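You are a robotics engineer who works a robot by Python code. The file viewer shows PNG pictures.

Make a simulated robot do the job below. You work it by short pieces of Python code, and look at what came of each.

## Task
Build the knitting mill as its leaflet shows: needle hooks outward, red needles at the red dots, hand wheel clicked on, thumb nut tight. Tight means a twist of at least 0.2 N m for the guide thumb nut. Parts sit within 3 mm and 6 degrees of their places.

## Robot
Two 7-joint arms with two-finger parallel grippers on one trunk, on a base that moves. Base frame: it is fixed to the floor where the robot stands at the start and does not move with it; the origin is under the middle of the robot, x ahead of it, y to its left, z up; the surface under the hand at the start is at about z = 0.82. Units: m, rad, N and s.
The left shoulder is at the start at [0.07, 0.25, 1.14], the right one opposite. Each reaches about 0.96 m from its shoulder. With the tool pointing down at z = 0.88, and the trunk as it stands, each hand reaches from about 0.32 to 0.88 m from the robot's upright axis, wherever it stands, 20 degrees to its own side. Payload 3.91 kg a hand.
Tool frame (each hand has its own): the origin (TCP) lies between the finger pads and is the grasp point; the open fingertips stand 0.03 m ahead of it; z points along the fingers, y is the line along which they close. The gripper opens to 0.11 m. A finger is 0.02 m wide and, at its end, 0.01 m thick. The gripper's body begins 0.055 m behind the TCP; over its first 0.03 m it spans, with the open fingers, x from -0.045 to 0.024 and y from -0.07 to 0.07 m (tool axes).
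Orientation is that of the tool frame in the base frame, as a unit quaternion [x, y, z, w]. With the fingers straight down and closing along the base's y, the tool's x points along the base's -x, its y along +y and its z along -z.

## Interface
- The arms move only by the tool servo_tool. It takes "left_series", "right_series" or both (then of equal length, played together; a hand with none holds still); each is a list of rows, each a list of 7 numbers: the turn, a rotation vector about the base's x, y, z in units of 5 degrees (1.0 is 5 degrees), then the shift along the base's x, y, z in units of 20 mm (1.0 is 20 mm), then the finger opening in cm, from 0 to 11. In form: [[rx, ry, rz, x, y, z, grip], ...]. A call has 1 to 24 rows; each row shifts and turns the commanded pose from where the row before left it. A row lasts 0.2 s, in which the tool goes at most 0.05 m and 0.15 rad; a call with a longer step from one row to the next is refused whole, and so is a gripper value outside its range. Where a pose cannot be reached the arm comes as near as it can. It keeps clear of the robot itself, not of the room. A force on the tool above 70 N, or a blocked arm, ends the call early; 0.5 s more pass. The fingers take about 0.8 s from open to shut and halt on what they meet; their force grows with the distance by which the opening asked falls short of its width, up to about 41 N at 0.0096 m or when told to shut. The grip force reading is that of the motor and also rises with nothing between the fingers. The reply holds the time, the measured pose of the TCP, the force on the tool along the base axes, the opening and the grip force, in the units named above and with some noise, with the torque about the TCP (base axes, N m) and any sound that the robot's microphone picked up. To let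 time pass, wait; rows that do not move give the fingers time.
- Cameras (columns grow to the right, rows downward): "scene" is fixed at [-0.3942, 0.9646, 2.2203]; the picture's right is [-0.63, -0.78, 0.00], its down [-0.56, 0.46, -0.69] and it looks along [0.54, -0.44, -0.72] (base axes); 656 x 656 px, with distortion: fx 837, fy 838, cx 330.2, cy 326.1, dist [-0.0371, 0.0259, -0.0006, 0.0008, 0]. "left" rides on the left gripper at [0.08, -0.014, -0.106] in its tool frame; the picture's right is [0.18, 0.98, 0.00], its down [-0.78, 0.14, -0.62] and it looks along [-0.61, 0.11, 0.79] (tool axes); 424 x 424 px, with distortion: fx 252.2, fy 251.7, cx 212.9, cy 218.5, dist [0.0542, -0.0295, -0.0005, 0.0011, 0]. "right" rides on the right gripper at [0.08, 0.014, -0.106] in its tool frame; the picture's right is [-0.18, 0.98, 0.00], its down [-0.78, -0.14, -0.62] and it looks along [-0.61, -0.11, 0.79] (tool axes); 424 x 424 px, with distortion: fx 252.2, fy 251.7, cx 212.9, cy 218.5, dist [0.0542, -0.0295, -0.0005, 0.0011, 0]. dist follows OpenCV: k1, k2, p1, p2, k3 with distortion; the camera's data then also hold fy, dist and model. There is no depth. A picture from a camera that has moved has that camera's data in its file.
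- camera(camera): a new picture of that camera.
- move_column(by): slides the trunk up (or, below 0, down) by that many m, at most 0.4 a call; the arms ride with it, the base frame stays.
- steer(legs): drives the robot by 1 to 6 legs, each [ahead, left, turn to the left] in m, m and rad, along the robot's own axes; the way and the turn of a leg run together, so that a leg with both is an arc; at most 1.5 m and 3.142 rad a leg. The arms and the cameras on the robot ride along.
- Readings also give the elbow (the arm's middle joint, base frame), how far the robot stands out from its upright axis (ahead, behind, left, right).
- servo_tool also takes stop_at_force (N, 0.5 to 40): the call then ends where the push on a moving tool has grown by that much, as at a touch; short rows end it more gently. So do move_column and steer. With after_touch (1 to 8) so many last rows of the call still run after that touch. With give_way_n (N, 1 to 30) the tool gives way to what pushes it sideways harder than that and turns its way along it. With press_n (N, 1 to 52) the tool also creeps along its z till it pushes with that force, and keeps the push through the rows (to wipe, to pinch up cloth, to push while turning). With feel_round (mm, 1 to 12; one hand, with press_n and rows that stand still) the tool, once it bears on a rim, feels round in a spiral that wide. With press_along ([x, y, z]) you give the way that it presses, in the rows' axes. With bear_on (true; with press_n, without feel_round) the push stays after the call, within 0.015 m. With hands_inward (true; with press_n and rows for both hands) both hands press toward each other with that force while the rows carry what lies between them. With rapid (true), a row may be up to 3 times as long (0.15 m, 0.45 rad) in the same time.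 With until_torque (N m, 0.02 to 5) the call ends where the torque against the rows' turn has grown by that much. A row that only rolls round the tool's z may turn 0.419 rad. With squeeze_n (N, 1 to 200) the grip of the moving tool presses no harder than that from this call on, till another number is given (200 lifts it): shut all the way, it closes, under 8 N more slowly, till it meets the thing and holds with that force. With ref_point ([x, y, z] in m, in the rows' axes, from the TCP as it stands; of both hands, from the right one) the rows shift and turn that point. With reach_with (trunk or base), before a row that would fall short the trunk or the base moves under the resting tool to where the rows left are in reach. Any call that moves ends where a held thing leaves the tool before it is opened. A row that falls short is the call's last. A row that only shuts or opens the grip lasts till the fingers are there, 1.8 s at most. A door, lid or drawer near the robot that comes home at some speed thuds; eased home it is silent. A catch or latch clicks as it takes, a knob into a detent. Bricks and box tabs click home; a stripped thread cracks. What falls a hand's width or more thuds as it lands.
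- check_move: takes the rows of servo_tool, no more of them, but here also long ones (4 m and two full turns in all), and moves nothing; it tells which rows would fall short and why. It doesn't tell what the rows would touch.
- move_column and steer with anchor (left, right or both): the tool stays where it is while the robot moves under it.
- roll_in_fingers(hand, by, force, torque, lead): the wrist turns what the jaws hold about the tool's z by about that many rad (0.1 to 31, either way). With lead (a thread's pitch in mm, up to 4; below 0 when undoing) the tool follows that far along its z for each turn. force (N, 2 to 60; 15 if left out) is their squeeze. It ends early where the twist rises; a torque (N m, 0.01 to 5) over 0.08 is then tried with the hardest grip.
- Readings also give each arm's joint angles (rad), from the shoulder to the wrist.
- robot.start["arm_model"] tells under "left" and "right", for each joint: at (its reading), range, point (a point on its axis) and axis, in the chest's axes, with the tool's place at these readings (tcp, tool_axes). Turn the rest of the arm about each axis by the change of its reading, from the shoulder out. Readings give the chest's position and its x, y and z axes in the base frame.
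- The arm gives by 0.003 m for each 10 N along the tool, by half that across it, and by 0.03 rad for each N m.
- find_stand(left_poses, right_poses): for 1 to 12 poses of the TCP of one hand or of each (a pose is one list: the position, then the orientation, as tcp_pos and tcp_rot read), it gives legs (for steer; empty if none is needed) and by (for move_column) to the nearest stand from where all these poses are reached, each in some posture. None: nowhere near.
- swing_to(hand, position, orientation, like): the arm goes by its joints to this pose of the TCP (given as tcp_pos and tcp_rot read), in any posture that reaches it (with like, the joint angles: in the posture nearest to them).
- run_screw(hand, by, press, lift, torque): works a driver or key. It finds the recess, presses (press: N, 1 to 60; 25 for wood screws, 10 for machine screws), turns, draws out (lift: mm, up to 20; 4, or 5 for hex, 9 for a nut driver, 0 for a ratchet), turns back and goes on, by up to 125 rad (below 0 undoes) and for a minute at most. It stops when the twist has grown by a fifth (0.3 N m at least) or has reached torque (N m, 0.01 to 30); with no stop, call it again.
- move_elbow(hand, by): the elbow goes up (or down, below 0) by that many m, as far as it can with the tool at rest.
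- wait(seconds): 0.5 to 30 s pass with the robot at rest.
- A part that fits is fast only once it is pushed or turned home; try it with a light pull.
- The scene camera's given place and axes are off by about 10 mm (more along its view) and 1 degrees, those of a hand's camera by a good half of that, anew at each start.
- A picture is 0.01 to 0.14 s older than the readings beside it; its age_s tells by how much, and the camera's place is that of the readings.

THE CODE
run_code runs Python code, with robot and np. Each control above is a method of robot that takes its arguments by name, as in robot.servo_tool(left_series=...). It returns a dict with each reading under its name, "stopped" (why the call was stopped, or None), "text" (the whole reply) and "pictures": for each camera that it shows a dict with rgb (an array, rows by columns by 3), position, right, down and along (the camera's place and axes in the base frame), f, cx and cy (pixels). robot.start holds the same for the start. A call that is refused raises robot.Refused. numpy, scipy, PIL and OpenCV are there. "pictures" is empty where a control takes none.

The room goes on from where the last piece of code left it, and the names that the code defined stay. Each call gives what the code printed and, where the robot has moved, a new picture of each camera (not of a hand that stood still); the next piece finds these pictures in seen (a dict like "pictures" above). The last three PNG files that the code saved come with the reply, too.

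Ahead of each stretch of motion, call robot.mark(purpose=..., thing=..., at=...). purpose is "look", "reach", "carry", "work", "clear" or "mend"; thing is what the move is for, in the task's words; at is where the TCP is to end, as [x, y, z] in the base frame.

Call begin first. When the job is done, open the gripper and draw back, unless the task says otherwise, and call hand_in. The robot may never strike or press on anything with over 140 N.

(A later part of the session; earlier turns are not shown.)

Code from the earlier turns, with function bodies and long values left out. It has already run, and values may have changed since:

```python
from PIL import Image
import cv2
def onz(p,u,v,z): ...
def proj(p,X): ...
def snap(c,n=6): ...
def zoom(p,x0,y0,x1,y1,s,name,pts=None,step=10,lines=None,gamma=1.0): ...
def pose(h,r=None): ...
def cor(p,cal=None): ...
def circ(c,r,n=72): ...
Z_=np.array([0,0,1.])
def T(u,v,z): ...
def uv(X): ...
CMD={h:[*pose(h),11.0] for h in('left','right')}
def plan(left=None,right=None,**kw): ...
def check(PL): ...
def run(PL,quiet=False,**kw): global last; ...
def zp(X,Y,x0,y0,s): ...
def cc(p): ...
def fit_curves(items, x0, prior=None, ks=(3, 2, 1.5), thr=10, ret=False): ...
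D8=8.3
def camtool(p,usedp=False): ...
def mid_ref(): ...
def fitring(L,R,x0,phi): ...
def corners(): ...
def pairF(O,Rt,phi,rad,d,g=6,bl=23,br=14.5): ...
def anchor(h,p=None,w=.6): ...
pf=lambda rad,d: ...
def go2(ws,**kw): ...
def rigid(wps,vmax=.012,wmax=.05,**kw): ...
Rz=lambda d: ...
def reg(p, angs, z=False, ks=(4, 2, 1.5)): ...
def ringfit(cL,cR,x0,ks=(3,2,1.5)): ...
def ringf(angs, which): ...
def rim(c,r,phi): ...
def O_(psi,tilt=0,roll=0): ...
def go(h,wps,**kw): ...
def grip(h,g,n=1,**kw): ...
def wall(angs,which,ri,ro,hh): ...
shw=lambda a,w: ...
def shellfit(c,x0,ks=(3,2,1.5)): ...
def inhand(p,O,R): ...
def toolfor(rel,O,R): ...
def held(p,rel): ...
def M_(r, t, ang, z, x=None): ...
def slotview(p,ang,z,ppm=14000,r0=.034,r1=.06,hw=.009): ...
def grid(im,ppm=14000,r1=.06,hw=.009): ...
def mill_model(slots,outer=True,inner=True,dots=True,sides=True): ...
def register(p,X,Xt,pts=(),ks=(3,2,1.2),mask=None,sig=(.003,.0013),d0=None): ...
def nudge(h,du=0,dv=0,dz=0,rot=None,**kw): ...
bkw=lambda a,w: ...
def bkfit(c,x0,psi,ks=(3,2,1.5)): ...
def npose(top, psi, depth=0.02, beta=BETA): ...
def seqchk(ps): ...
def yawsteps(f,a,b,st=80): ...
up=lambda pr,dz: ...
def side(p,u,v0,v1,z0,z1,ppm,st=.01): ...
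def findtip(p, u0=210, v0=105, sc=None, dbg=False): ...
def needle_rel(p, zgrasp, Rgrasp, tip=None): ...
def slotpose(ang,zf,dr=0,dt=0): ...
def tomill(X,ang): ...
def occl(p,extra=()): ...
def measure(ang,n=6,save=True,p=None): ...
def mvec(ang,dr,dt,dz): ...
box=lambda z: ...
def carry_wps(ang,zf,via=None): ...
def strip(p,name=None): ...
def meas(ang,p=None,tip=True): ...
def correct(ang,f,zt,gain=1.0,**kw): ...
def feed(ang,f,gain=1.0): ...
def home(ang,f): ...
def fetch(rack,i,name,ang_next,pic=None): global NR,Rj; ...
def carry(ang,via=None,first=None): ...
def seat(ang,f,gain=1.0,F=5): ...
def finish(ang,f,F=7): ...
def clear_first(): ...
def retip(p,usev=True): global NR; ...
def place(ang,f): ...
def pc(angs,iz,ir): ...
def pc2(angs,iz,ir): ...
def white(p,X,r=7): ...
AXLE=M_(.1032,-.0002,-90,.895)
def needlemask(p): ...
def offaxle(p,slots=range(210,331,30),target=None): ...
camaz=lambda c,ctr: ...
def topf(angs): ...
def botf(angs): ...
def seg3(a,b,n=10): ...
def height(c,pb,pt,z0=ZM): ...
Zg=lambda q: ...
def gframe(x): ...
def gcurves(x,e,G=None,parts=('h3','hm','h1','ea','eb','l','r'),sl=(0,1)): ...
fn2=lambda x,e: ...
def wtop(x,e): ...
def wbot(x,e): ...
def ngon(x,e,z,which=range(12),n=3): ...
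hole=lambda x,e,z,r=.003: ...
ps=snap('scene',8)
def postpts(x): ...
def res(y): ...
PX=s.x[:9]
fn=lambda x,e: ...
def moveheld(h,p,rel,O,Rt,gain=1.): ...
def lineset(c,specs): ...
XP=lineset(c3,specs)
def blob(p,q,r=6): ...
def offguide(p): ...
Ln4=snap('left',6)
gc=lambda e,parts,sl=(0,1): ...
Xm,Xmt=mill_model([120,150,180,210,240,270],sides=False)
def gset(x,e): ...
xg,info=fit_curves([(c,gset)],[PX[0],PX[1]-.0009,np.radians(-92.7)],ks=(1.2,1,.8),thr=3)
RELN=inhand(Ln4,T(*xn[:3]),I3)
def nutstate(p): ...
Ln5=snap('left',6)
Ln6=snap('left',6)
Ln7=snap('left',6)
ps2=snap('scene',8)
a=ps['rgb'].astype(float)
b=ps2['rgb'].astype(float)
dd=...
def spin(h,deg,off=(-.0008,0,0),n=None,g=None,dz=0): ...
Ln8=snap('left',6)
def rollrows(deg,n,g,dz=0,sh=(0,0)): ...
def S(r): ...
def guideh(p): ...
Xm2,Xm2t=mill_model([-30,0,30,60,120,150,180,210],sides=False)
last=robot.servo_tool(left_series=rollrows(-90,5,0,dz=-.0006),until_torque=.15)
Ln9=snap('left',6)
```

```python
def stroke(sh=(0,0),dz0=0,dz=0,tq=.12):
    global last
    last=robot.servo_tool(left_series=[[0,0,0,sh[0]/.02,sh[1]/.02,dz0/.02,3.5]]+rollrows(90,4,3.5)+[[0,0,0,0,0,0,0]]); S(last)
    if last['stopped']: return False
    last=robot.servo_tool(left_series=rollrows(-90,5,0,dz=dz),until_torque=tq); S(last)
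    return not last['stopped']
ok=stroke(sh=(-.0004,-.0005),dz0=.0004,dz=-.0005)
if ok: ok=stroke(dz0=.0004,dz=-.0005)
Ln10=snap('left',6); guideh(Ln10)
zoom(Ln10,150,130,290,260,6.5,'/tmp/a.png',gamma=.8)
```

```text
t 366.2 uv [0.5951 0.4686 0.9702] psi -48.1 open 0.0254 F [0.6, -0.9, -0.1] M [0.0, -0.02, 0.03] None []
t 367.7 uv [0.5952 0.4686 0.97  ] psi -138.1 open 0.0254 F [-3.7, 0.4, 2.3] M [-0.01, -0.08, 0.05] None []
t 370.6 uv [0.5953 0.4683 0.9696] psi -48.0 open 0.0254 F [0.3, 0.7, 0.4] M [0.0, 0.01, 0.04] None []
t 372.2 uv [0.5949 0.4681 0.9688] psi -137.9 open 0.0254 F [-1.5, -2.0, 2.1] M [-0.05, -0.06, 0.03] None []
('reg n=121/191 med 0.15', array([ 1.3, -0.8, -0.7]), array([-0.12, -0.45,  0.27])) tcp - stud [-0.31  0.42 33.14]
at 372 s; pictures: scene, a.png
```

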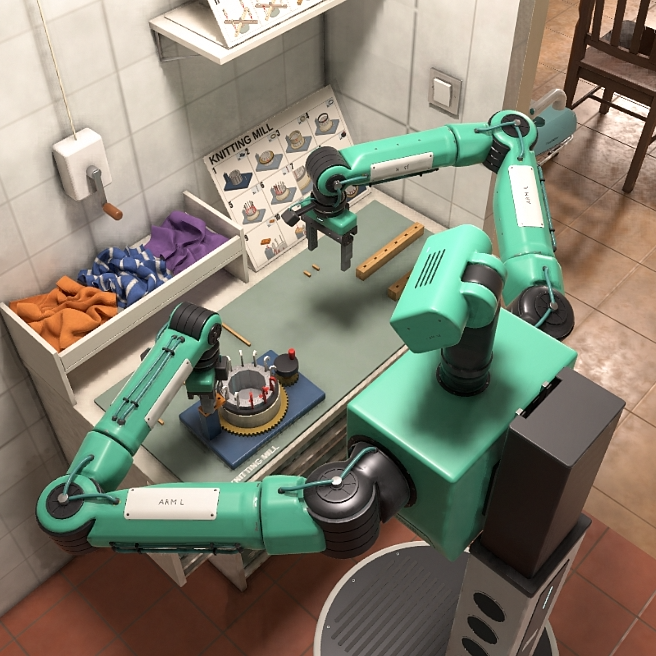

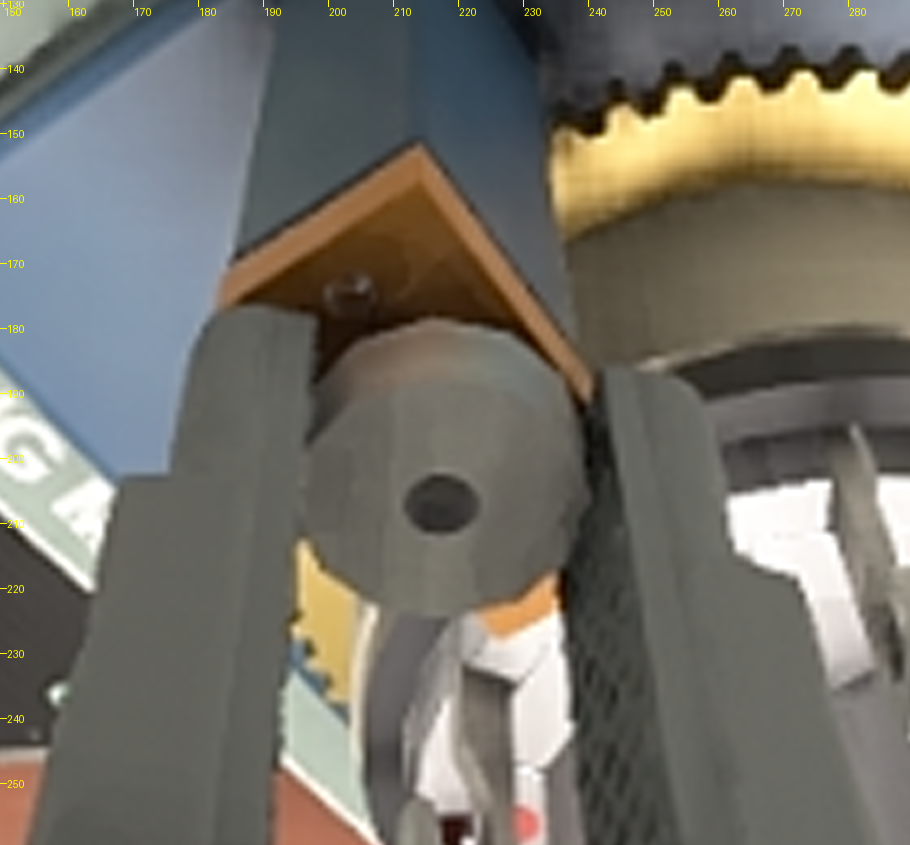

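```python
def nuth(p,show=None):
    c=cc(p) if 'dp' in p else cor(p); t,R=camtool(p,'dp' in p)
    az=np.degrees(np.arctan2(*(uv(c['position'])[:2]-xg[:2])[::-1]))
    def gs(x,e):
        G_=[x[0],x[1],PX[3],xg[2],0,0]
        sl=dict(l=(0,.15),r=(0,.6)) if az>90 else dict(l=(0,.55),r=(0,.1))
        return np.vstack(gcurves(G_,e,parts=('ea','ba'))+gcurves(G_,e,parts=('r',),sl=sl['r'])+gcurves(G_,e,parts=('l',),sl=sl['l']))
    g_,i1=fit_curves([(c,gs)],xg[:2],ks=(1.5,1,.8),thr=3)
    zt_=PX[3]+.008+.017; q=uv(onz(c,217,207,zt_))
    h_,i2=fit_curves([(c,lambda x,e:hole(x,e,zt_,x[2]))],[q[0],q[1],.0033],ks=(2,1.2,.8),thr=3)
    o=uv(c['position']); d=np.r_[h_[:2],zt_]-o; s=((g_-o[:2])@d[:2])/(d[:2]@d[:2]); X=o+s*d
    print('nut top over guide %.2f mm, lateral miss %.2f'%((X[2]-PX[3]-.008)*1e3,np.linalg.norm(X[:2]-g_)*1e3),i1,i2,'tcp over guide %.1f'%((uv(t)[2]-PX[3]-.008)*1e3))
for p in(Ln5,Ln6,Ln7,Ln8,Ln9,Ln10): nuth(p)
ps3=snap('scene',8); zoom(ps3,185,370,245,430,14,'/tmp/a.png',gamma=.7,step=5)
ims=[cv2.resize(p['rgb'][196:218,206:228],None,fx=12,fy=12,interpolation=cv2.INTER_CUBIC) for p in(Ln6,Ln7,Ln8,Ln10)]
Image.fromarray((255*(np.hstack(ims)/255.)**.6).astype(np.uint8)).save('/tmp/b.png')
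```

```text
nut top over guide 22.80 mm, lateral miss 0.53 [(30, 0.12)] [(18, 0.03)] tcp over guide 45.5
nut top over guide 24.33 mm, lateral miss 1.14 [(30, 0.18)] [(18, 0.03)] tcp over guide 45.6
nut top over guide 17.76 mm, lateral miss 0.35 [(25, 0.1)] [(18, 0.03)] tcp over guide 36.2
nut top over guide 18.83 mm, lateral miss 1.77 [(27, 0.09)] [(18, 0.03)] tcp over guide 36.1
nut top over guide 18.54 mm, lateral miss 1.71 [(24, 0.06)] [(18, 0.07)] tcp over guide 33.5
nut top over guide 16.55 mm, lateral miss 0.27 [(26, 0.14)] [(18, 0.06)] tcp over guide 33.1
at 372 s; pictures: a.png, b.png
```

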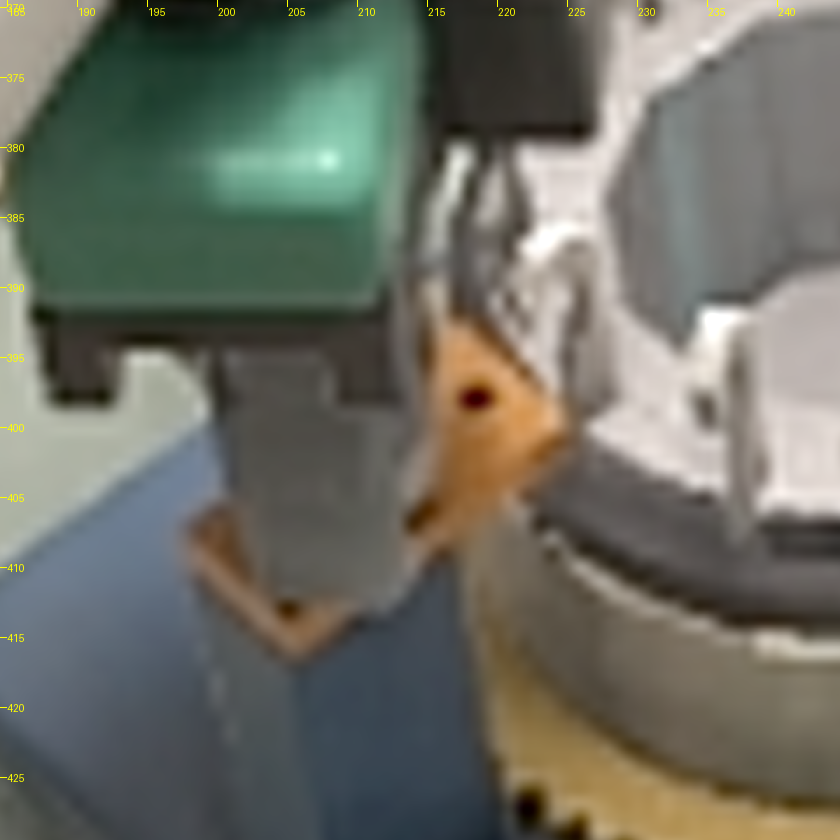

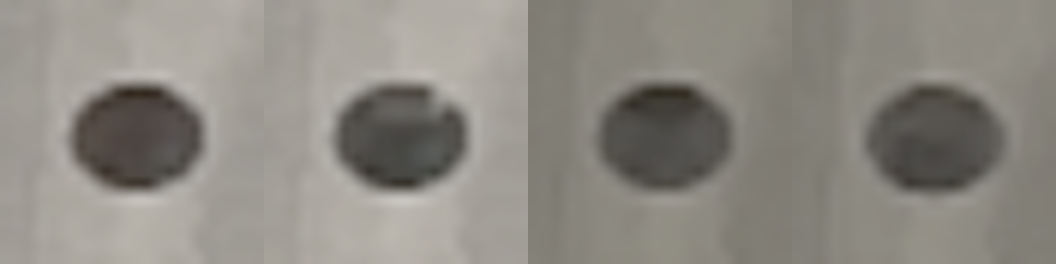

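```python
last=robot.servo_tool(left_series=[[0,0,0,0,0,0,3.5]]+rollrows(90,4,3.5)+[[0,0,0,0,0,0,0]]); S(last)
last=robot.servo_tool(left_series=rollrows(-90,5,0,dz=.0012)+[[0,0,0,0,0,0,0]]*2,until_torque=.12); S(last)
Ln11=snap('left',6); guideh(Ln11); nuth(Ln11)
ims=[cv2.resize(p['rgb'][140:230,180:250],None,fx=6,fy=6,interpolation=cv2.INTER_CUBIC) for p in(Ln8,Ln11)]
Image.fromarray((255*(np.hstack(ims)/255.)**.7).astype(np.uint8)).save('/tmp/b.png')
```

```text
t 374.3 uv [0.5952 0.4686 0.9688] psi -47.9 open 0.0256 F [-2.3, -2.1, 0.2] M [0.0, 0.02, 0.0] None []
t 376.0 uv [0.5953 0.4686 0.9686] psi -138.0 open 0.0251 F [0.66, -1.09, -1.21] M [0.03, 0.02, -0.01] None []
('reg n=123/191 med 0.20', array([ 1.9, -0.5, -1.4]), array([-0.11, -0.26,  0.21])) tcp - stud [-0.02  0.86 32.76]
nut top over guide 16.35 mm, lateral miss 0.33 [(24, 0.13)] [(18, 0.03)] tcp over guide 32.8
at 376 s; pictures: scene, b.png
```

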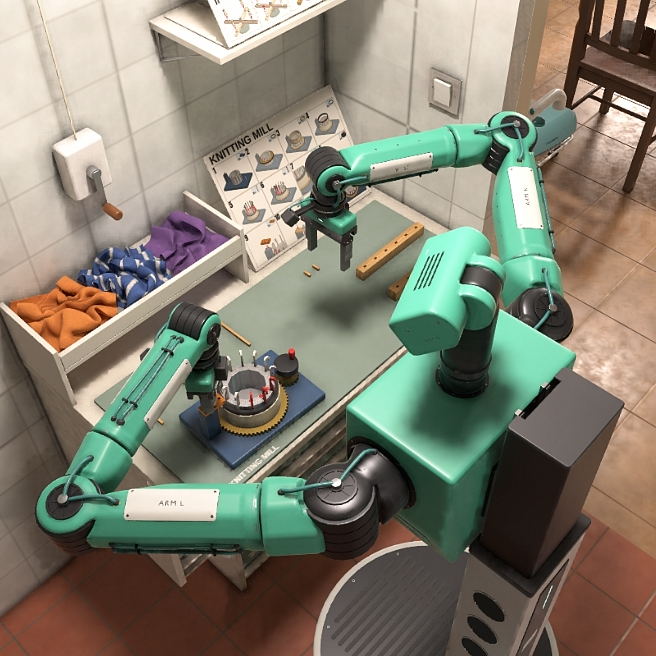

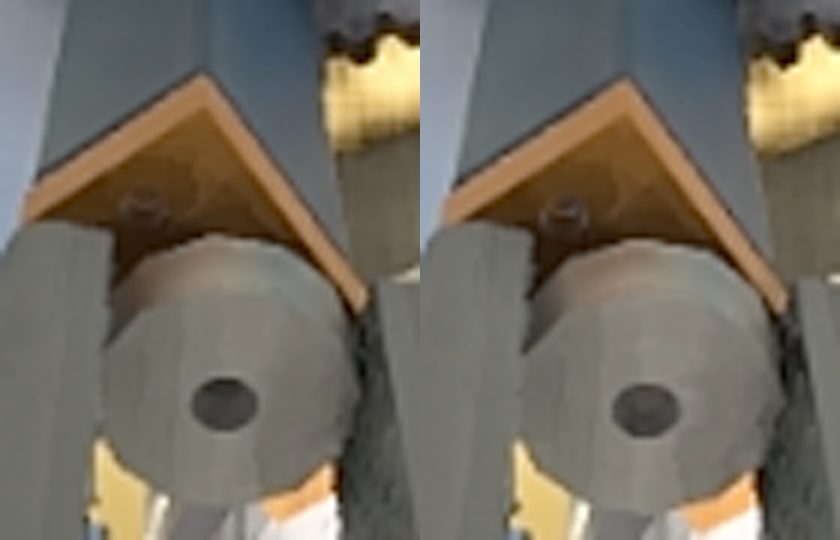

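```python
for k in range(4):
    ok=stroke(dz0=.0003,dz=-.0005)
    if not ok: break
Ln12=snap('left',6); guideh(Ln12); nuth(Ln12)
ims=[cv2.resize(p['rgb'][140:230,180:250],None,fx=6,fy=6,interpolation=cv2.INTER_CUBIC) for p in(Ln8,Ln12)]
Image.fromarray((255*(np.hstack(ims)/255.)**.7).astype(np.uint8)).save('/tmp/b.png')
```

```text
t 378.1 uv [0.5949 0.4683 0.9708] psi -47.9 open 0.0251 F [1.9, 0.7, 0.9] M [0.04, -0.06, 0.05] None []
t 379.5 uv [0.5956 0.4685 0.97  ] psi -138.0 open 0.0251 F [1.6, 0.5, 3.6] M [0.02, -0.05, 0.04] None []
t 381.7 uv [0.5953 0.4682 0.9704] psi -48.1 open 0.0255 F [-0.6, -0.9, -0.4] M [-0.07, 0.01, -0.04] None []
t 383.1 uv [0.5952 0.4682 0.9702] psi -138.1 open 0.0255 F [-0.9, -1.2, 0.0] M [-0.02, -0.01, 0.02] None []
t 385.3 uv [0.5944 0.47   0.9715] psi -47.9 open 0.0255 F [-0.5, -0.5, 0.8] M [-0.06, 0.01, -0.02] None []
t 386.7 uv [0.5963 0.4682 0.9705] psi -138.0 open 0.0255 F [0.3, 1.1, 2.3] M [0.03, -0.04, 0.03] None []
t 388.9 uv [0.5937 0.4686 0.9696] psi -47.9 open 0.0255 F [-1.2, -0.2, 0.1] M [-0.05, 0.02, 0.0] None []
t 390.5 uv [0.5936 0.4687 0.9693] psi -138.0 open 0.0255 F [-1.8, -1.4, -0.1] M [-0.02, -0.06, 0.03] None []
('reg n=124/191 med 0.15', array([ 1.2, -1.4, -1. ]), array([-0.1 , -0.34,  0.31])) tcp - stud [-0.02  0.82 33.14]
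nut top over guide 15.12 mm, lateral miss 0.35 [(24, 0.08)] [(18, 0.07)] tcp over guide 33.1
at 390 s; pictures: scene, b.png
```

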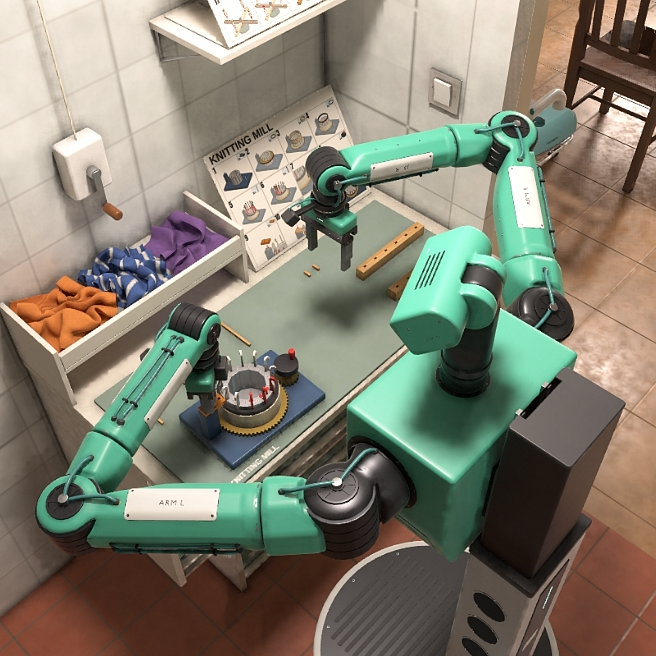

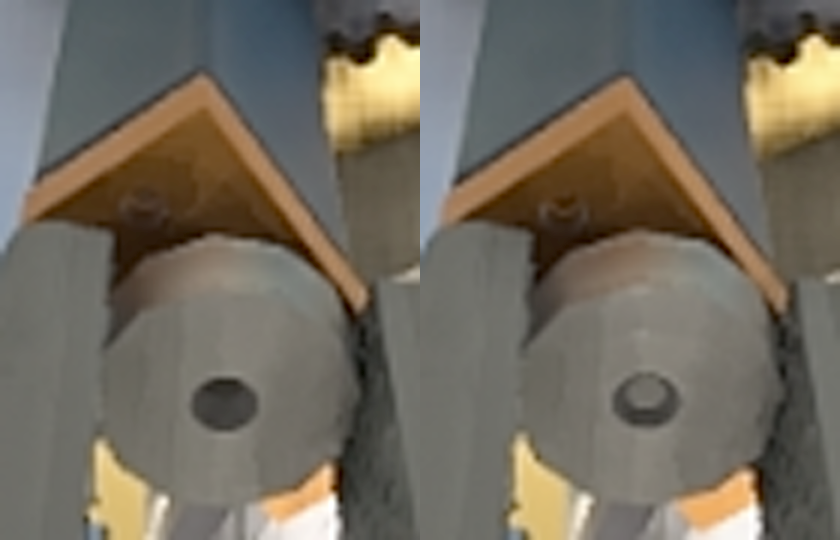

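```python
def stroke2(dz0=.0003,dz=-.0004,tq=.12,n=8):
    global last
    last=robot.servo_tool(left_series=[[0,0,0,0,0,dz0/.02,3.5]]+rollrows(90,4,3.5)+[[0,0,0,0,0,0,0]],squeeze_n=14); S(last)
    if last['stopped']: return False
    last=robot.servo_tool(left_series=rollrows(-90,n,0,dz=dz),until_torque=tq); S(last)
    return not last['stopped'] and abs(last['left_moment'][2])<.12
for k in range(4):
    ok=stroke2()
    if not ok: break
print(last['left_gripper_force'])
Ln13=snap('left',6); guideh(Ln13); nuth(Ln13)
ims=[cv2.resize(p['rgb'][140:230,180:250],None,fx=6,fy=6,interpolation=cv2.INTER_CUBIC) for p in(Ln12,Ln13)]
Image.fromarray((255*(np.hstack(ims)/255.)**.7).astype(np.uint8)).save('/tmp/b.png')
```

```text
t 393.2 uv [0.5937 0.4687 0.9697] psi -47.8 open 0.026 F [-0.2, -2.2, 0.0] M [-0.02, -0.06, 0.03] None []
t 395.3 uv [0.5936 0.4686 0.9694] psi -138.2 open 0.026 F [0.8, 1.4, 2.8] M [-0.04, -0.04, 0.03] None []
t 398.0 uv [0.5937 0.4688 0.9697] psi -48.3 open 0.026 F [-1.7, -2.5, 2.4] M [-0.03, 0.0, 0.02] None []
t 400.2 uv [0.595  0.4689 0.9699] psi -138.1 open 0.0251 F [1.4, -0.6, 0.3] M [0.07, -0.02, 0.0] None []
t 403.0 uv [0.5941 0.4695 0.9685] psi -48.2 open 0.0264 F [-1.2, -2.2, 0.0] M [-0.11, 0.08, 0.02] None []
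t 405.1 uv [0.5957 0.4695 0.9693] psi -138.3 open 0.0263 F [-0.1, 0.6, 2.0] M [-0.05, -0.05, 0.03] None []
t 408.0 uv [0.5941 0.4702 0.9681] psi -48.0 open 0.0253 F [-1.0, -2.0, 1.3] M [0.04, -0.08, 0.01] None []
t 410.0 uv [0.5956 0.4686 0.9692] psi -138.1 open 0.0253 F [0.5, 0.9, 4.4] M [-0.05, 0.0, 0.03] None []
11.7
('reg n=117/191 med 0.13', array([-1.1,  0.1, -0.7]), array([ 0.27,  0.28, -0.46])) tcp - stud [-1.47  1.03 32.18]
nut top over guide 15.88 mm, lateral miss 1.75 [(24, 0.04)] [(18, 0.03)] tcp over guide 32.2
at 410 s; pictures: scene, b.png
```

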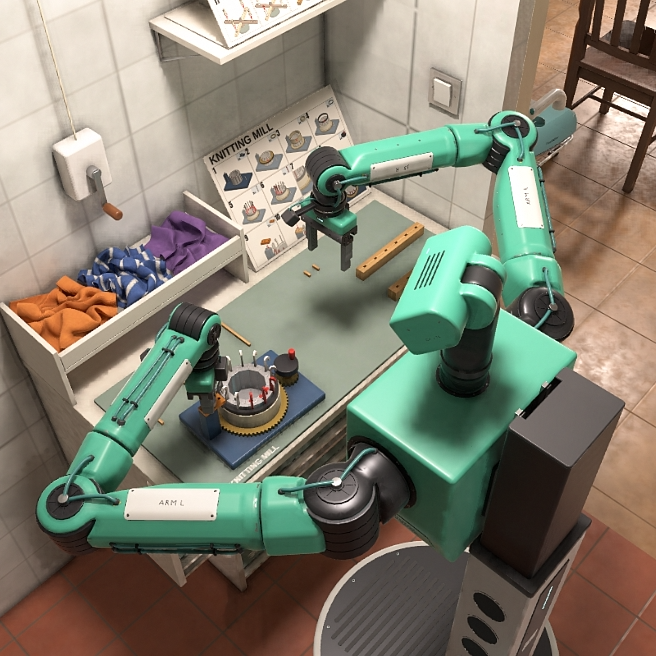

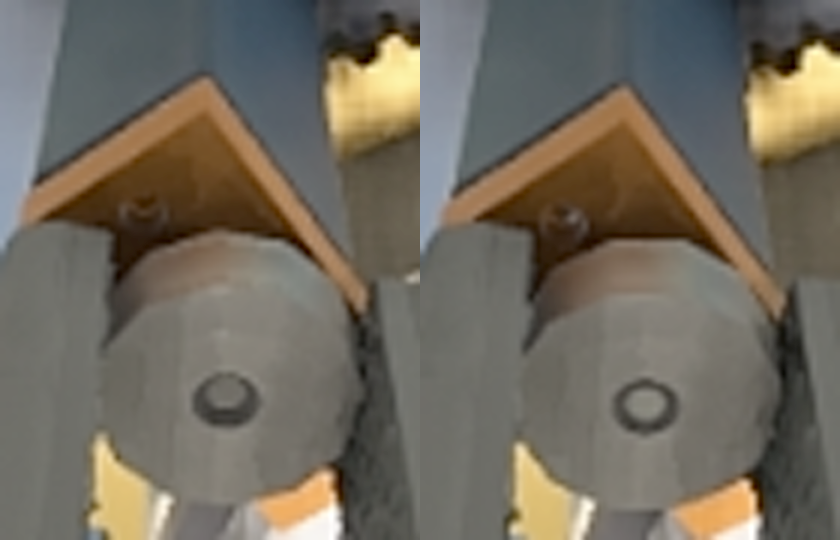

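```python
for k in range(4):
    ok=stroke2(dz0=.0005 if k<2 else .0003,dz=-.0003)
    if not ok: break
Ln14=snap('left',6); guideh(Ln14); nuth(Ln14)
ims=[cv2.resize(p['rgb'][140:230,180:250],None,fx=6,fy=6,interpolation=cv2.INTER_CUBIC) for p in(Ln13,Ln14)]
Image.fromarray((255*(np.hstack(ims)/255.)**.7).astype(np.uint8)).save('/tmp/b.png')
```

```text
t 413.2 uv [0.5957 0.4679 0.9684] psi -48.0 open 0.0265 F [0.0, -2.4, 1.6] M [-0.01, -0.04, 0.01] None []
t 415.2 uv [0.5952 0.468  0.9682] psi -138.1 open 0.0265 F [-0.9, -2.8, 0.1] M [-0.01, -0.02, 0.01] None []
t 417.8 uv [0.5959 0.468  0.9675] psi -47.9 open 0.0254 F [-1.1, -2.4, 2.1] M [-0.07, -0.04, 0.04] None []
t 419.8 uv [0.5955 0.468  0.9671] psi -138.1 open 0.0253 F [-0.9, -2.2, 2.1] M [0.04, 0.04, 0.07] None []
t 422.5 uv [0.5957 0.4681 0.9678] psi -47.9 open 0.0262 F [-0.8, -2.5, 1.2] M [0.05, 0.01, 0.0] None []
t 424.5 uv [0.5958 0.4681 0.9675] psi -138.1 open 0.0262 F [-1.7, -1.5, -0.3] M [-0.02, 0.04, 0.04] None []
t 427.3 uv [0.5945 0.4695 0.9691] psi -47.9 open 0.0254 F [-0.7, -1.1, 2.3] M [0.0, -0.05, -0.02] None []
t 428.3 uv [0.5947 0.4695 0.969 ] psi -63.8 open 0.0255 F [-1.2, -0.9, -0.1] M [-0.01, 0.01, -0.14] stopped in row 3 (left hand): the torque grew by the amount asked; the commanded pose is now the measured one []
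('reg n=116/191 med 0.15', array([ 0.1, -0.2,  0.4]), array([-0.01, -0.01, -0.05])) tcp - stud [-0.27  0.95 33.32]
nut top over guide 13.77 mm, lateral miss 0.41 [(32, 0.08)] [(18, 0.05)] tcp over guide 33.3
at 428 s; pictures: scene, left, b.png
```

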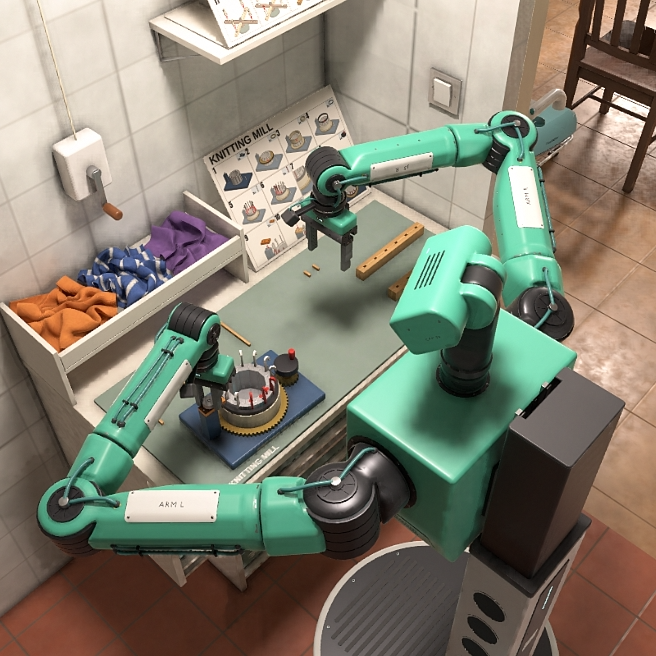

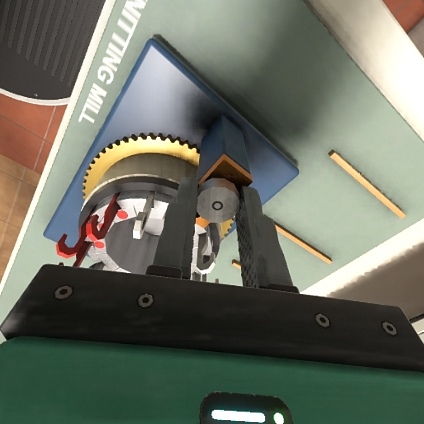

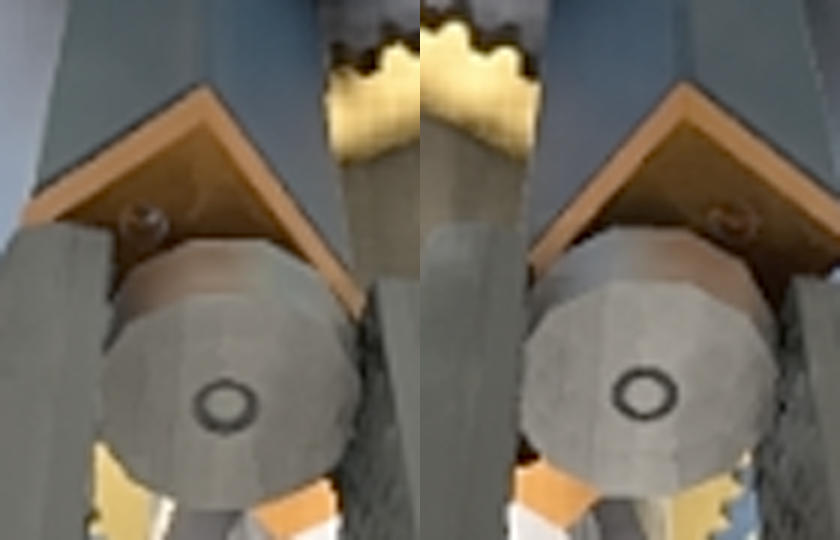

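```python
robot.mark(purpose='work',thing='thumb nut',at=list(pose('left')[0]))
last=robot.servo_tool(left_series=[[0,0,0,0,0,0,0]],squeeze_n=30); S(last); print(last['left_gripper_force'])
tot=0; step=1.5; m0=last['left_moment'][2]
for k in range(16):
    last=robot.servo_tool(left_series=rollrows(-step,2,0),until_torque=.6); tot+=step; S(last)
    m=last['left_moment'][2]
    if m>=.30 or last['stopped']: break
    sl=max((m-m0)/step,.02); m0=m; step=float(np.clip((.34-m)/sl,.5,4))
print(tot); print(last['text'])
```

```text
t 428.8 uv [0.5947 0.4695 0.969 ] psi -63.7 open 0.025 F [-1.72, -1.83, 0.15] M [-0.03, 0.0, -0.12] None []
27.3
t 429.5 uv [0.5948 0.4695 0.969 ] psi -64.6 open 0.0249 F [-2.9, -2.6, 0.3] M [-0.01, -0.01, 0.15] None []
t 430.0 uv [0.5948 0.4695 0.969 ] psi -65.4 open 0.0249 F [-1.8, -2.3, -0.3] M [-0.02, -0.05, 0.16] None []
t 430.7 uv [0.5948 0.4697 0.969 ] psi -69.4 open 0.0251 F [-2.6, -2.6, 0.1] M [0.0, -0.06, 0.22] None []
t 431.4 uv [0.5947 0.4696 0.969 ] psi -73.3 open 0.0251 F [0.0, -0.4, 1.1] M [-0.02, -0.05, 0.3] None []
10.555555555555555
clock: 431.4
left_tcp_pos: [0.5207, 0.5505, 0.969]
left_tcp_rot: [0.537, 0.843, -0.002, 0.0]
left_wrist_force: [0.0, -0.4, 1.1]
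left_moment: [-0.02, -0.05, 0.3]
left_opening: 0.0251
left_gripper_force: 27.1
left_joint angles: [1.424, 0.756, -1.337, 2.066, 1.539, -1.735, 0.016]
left_elbow: [0.3475, 0.876, 1.0992]
right_tcp_pos: [0.6009, 0.1912, 1.0812]
right_tcp_rot: [0.653, 0.757, 0.001, -0.001]
right_wrist_force: [-0.3, -0.1, 0.0]
right_moment: [0.01, 0.02, 0.0]
right_opening: 0.0804
right_gripper_force: 0.2
right_joint angles: [1.972, 0.813, -1.714, 1.943, -1.265, 1.609, -0.457]
right_elbow: [0.4649, -0.1565, 1.2526]
left joints allow a turn about the tool's z of: [2.967, -2.967]
trunk travel left (down, up): [-0.576, 0.364]
robot x, y, heading: [0.0553, 0.316, 0.146]
stands out: [0.578, 0.29, 0.586, 0.601]
chest position: [0.0597, 0.3173, 1.1401]
chest axes: [[0.9896, 0.1438, -0.0039], [-0.1438, 0.9896, 0.0001], [0.0039, 0.0004, 1.0]]
at 431 s; pictures: scene, left
```

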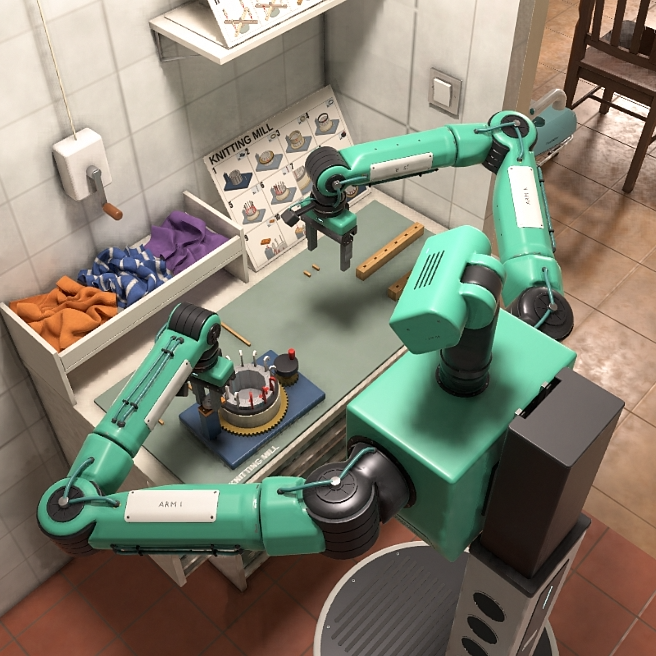

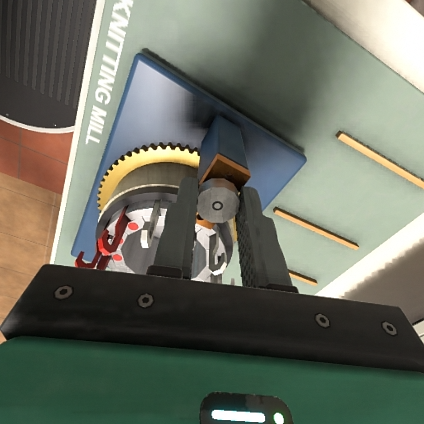

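```python
Ln15=snap('left',10)
ms=[r.get('left_moment') for r in Ln15['raw']]; print(ms)
ms0=[r.get('left_moment') for r in Ln4['raw']]; print('free',ms0)
ims=[cv2.resize(p['rgb'][140:240,175:260],None,fx=6,fy=6,interpolation=cv2.INTER_CUBIC) for p in(Ln14,Ln15)]
Image.fromarray((255*(np.hstack(ims)/255.)**.7).astype(np.uint8)).save('/tmp/b.png')
```

```text
[None, None, None, None, None, None, None, None, None, None]
free [None, None, None, None, None, None]
at 431 s; pictures: b.png
```

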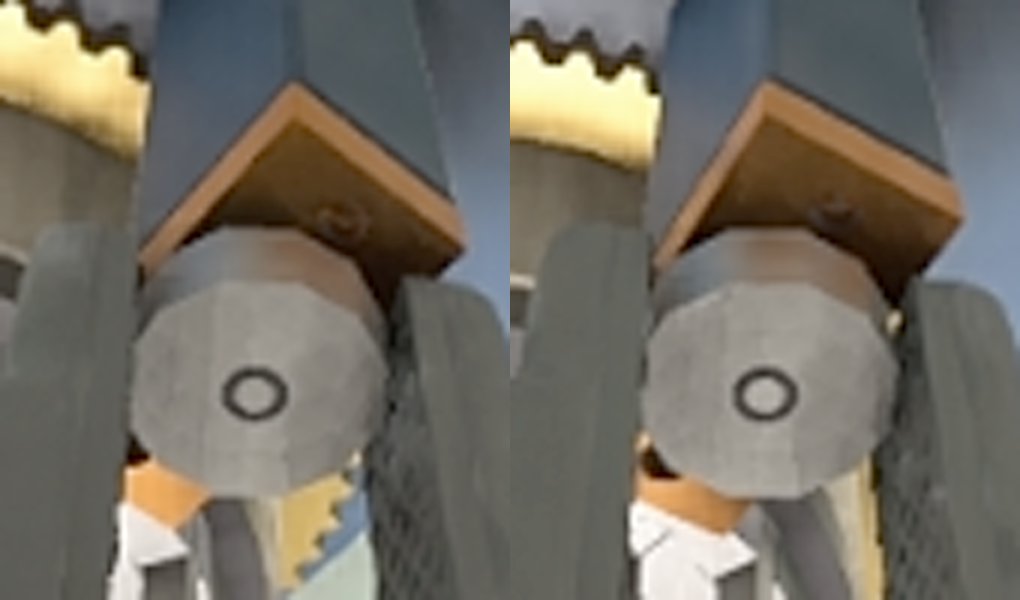

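```python
last=robot.servo_tool(left_series=rollrows(-3,2,0),until_torque=.25); S(last)
for k in range(2):
    last=robot.wait(seconds=.5); S(last)
```

```text
t 432.1 uv [0.5947 0.4697 0.969 ] psi -76.1 open 0.0251 F [1.5, -0.2, 2.6] M [0.02, -0.11, 0.36] None []
t 432.6 uv [0.5947 0.4697 0.969 ] psi -76.3 open 0.0251 F [1.7, 0.74, 2.62] M [-0.07, 0.03, 0.22] None []
t 433.1 uv [0.5947 0.4697 0.969 ] psi -76.4 open 0.0251 F [2.09, 0.68, 2.82] M [0.15, -0.15, 0.12] None []
at 433 s; pictures: scene, left
```

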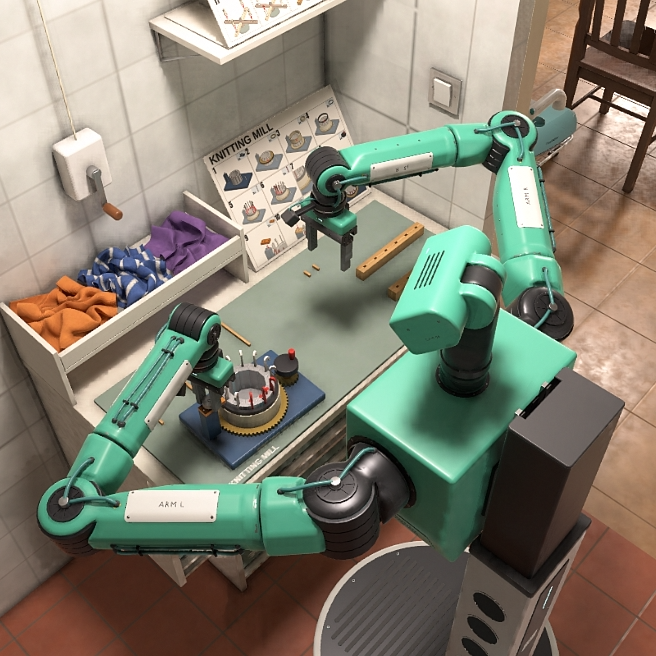

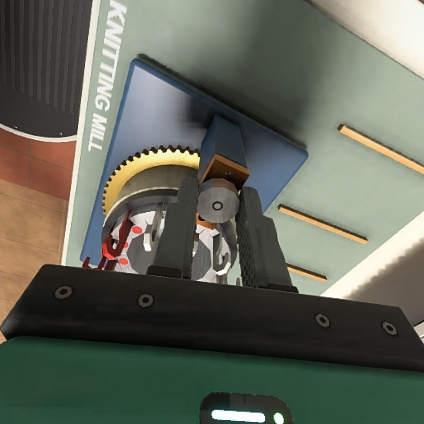

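```python
t,R=pose('left'); CMD['left']=[t,R,0]; p0=t.copy()
end=T(.58,.61,1.03)
robot.mark(purpose='clear',thing='thumb nut',at=list(end))
grip('left',3.8,quiet=True,squeeze_n=200)
PL=plan(left=[(p0+T(0,0,.03),None,3.8),(p0+T(0,.025,.065),None,6),(end,O_(-80,25),11)],vmax=.03); print(check(PL))
run(PL)
Lz=snap('left',8); Sz=snap('scene',8)
zoom(Lz,100,90,290,290,5,'/tmp/a.png',step=20,gamma=.9)
zoom(Sz,165,335,340,480,5.5,'/tmp/b.png')
a=ps['rgb'].astype(float); b=Sz['rgb'].astype(float)
dd=np.clip(128+3*(a/a[300:500,150:350].mean()-b/b[300:500,150:350].mean())*a[300:500,150:350].mean(),0,255).astype(np.uint8)
zoom(dd,165,335,340,480,5,'/tmp/c.png')
```

```text
every row is in reach
stopped None t 436.2
left uv [0.5802 0.6096 1.0321] psi -72.4 z [ 0.1365 -0.402  -0.9054] open 0.11 gf 0.0 F [0.3, -0.6, -0.1] M [-0.01, 0.0, 0.03]
   q [1.367, 1.293, -1.161, 2.101, 1.871, -1.414, -0.599] elbow [0.2954 0.9366 1.1259]
["left joints allow a turn about the tool's z of: [2.443, -3.491]"]
   err mm [ 0.1812 -0.3673  2.1   ] deg [ 0.028  -0.4763 -0.5286]
at 436 s; pictures: scene, left, a.png, b.png, c.png
```

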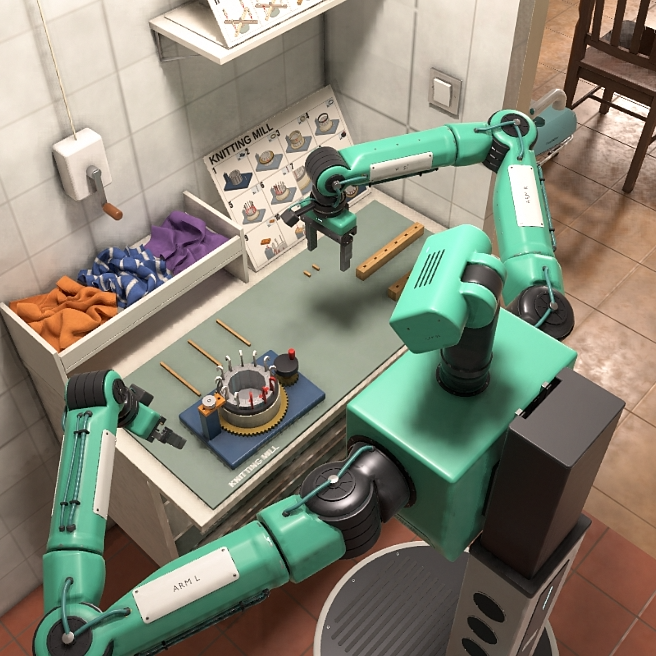

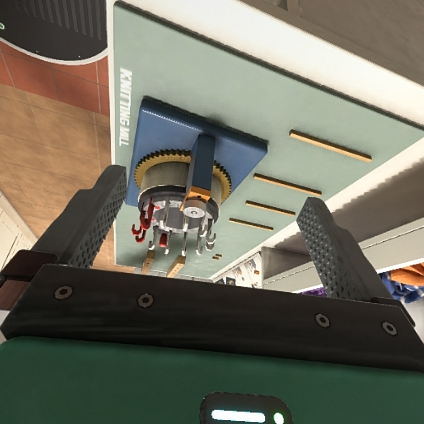

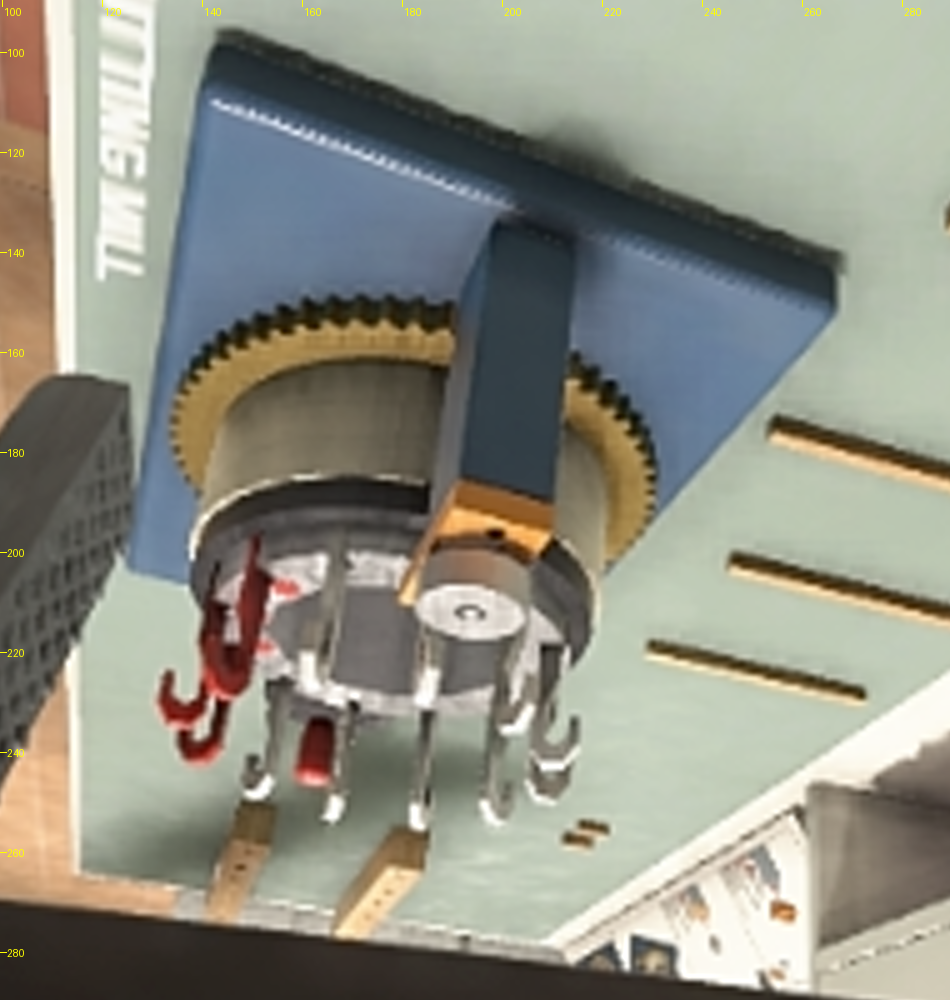

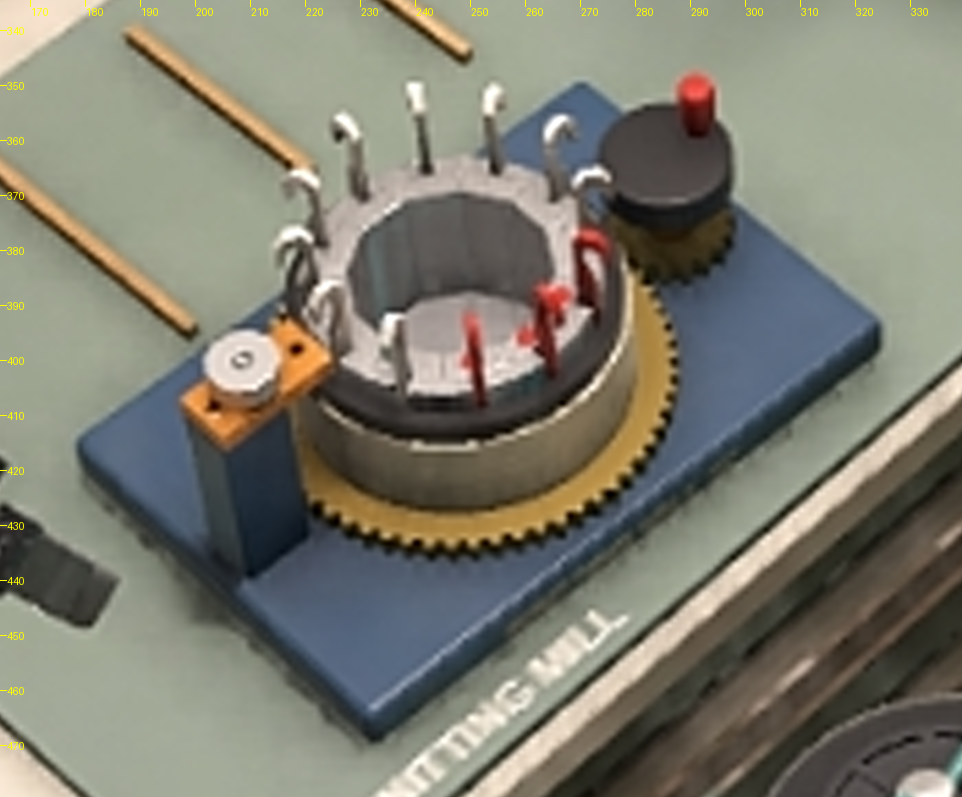

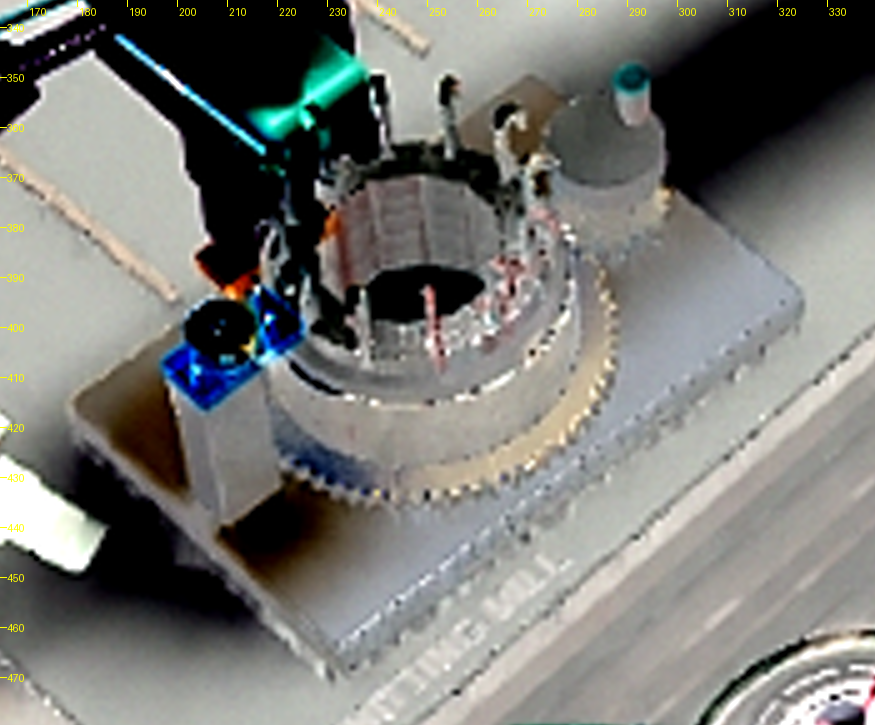

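```python
sc=cor(Sz); cl=cor(Lz)
Xm3,Xm3t=mill_model(range(0,360,30),sides=False)
print(register(Lz,np.vstack([Xm3,gset(xg,0)]),np.vstack([Xm3t,gset(xg,.01)]),mask=needlemask(Lz),ks=(3,2,1.2))); cl=cc(Lz)
tops=np.array([M_(.054,0,a,.9585) for a in range(0,360,30)])
wb=AXLE-.012*Z_
K=onz(sc,*zp(695,84,165,335,5.5),wb[2]+.0375); Wc=onz(sc,*zp(666,153,165,335,5.5),wb[2]+.016); dk=uv(K)-uv(Wc); print('wheel centre',uv(Wc),'knob az',np.degrees(np.arctan2(dk[1],dk[0])),np.hypot(*dk[:2]))
G_=[xg[0],xg[1],PX[3],xg[2],0,0]
zoom(sc,185,340,310,445,7.5,'/tmp/a.png',pts=proj(sc,tops),lines=[proj(sc,circ(wb+.015*Z_,.026))]+[proj(sc,q) for q in gcurves(G_,0,parts=('ea','eb','l','r'))])
zoom(cl,120,170,240,265,8,'/tmp/b.png',pts=proj(cl,tops),lines=[proj(cl,q) for q in gcurves(G_,0,parts=('ea','ba','l','r'))])
zoom(Sz,200,80,370,275,5,'/tmp/c.png',step=20)
```

```text
('reg n=82/239 med 0.16', array([ 0.1,  0.7, -0.2]), array([-0.04, -0.04, -0.79]))
wheel centre [0.5858 0.2725 0.899 ] knob az -83.47518013613767 0.01914577432646172
at 436 s; pictures: a.png, b.png, c.png
```

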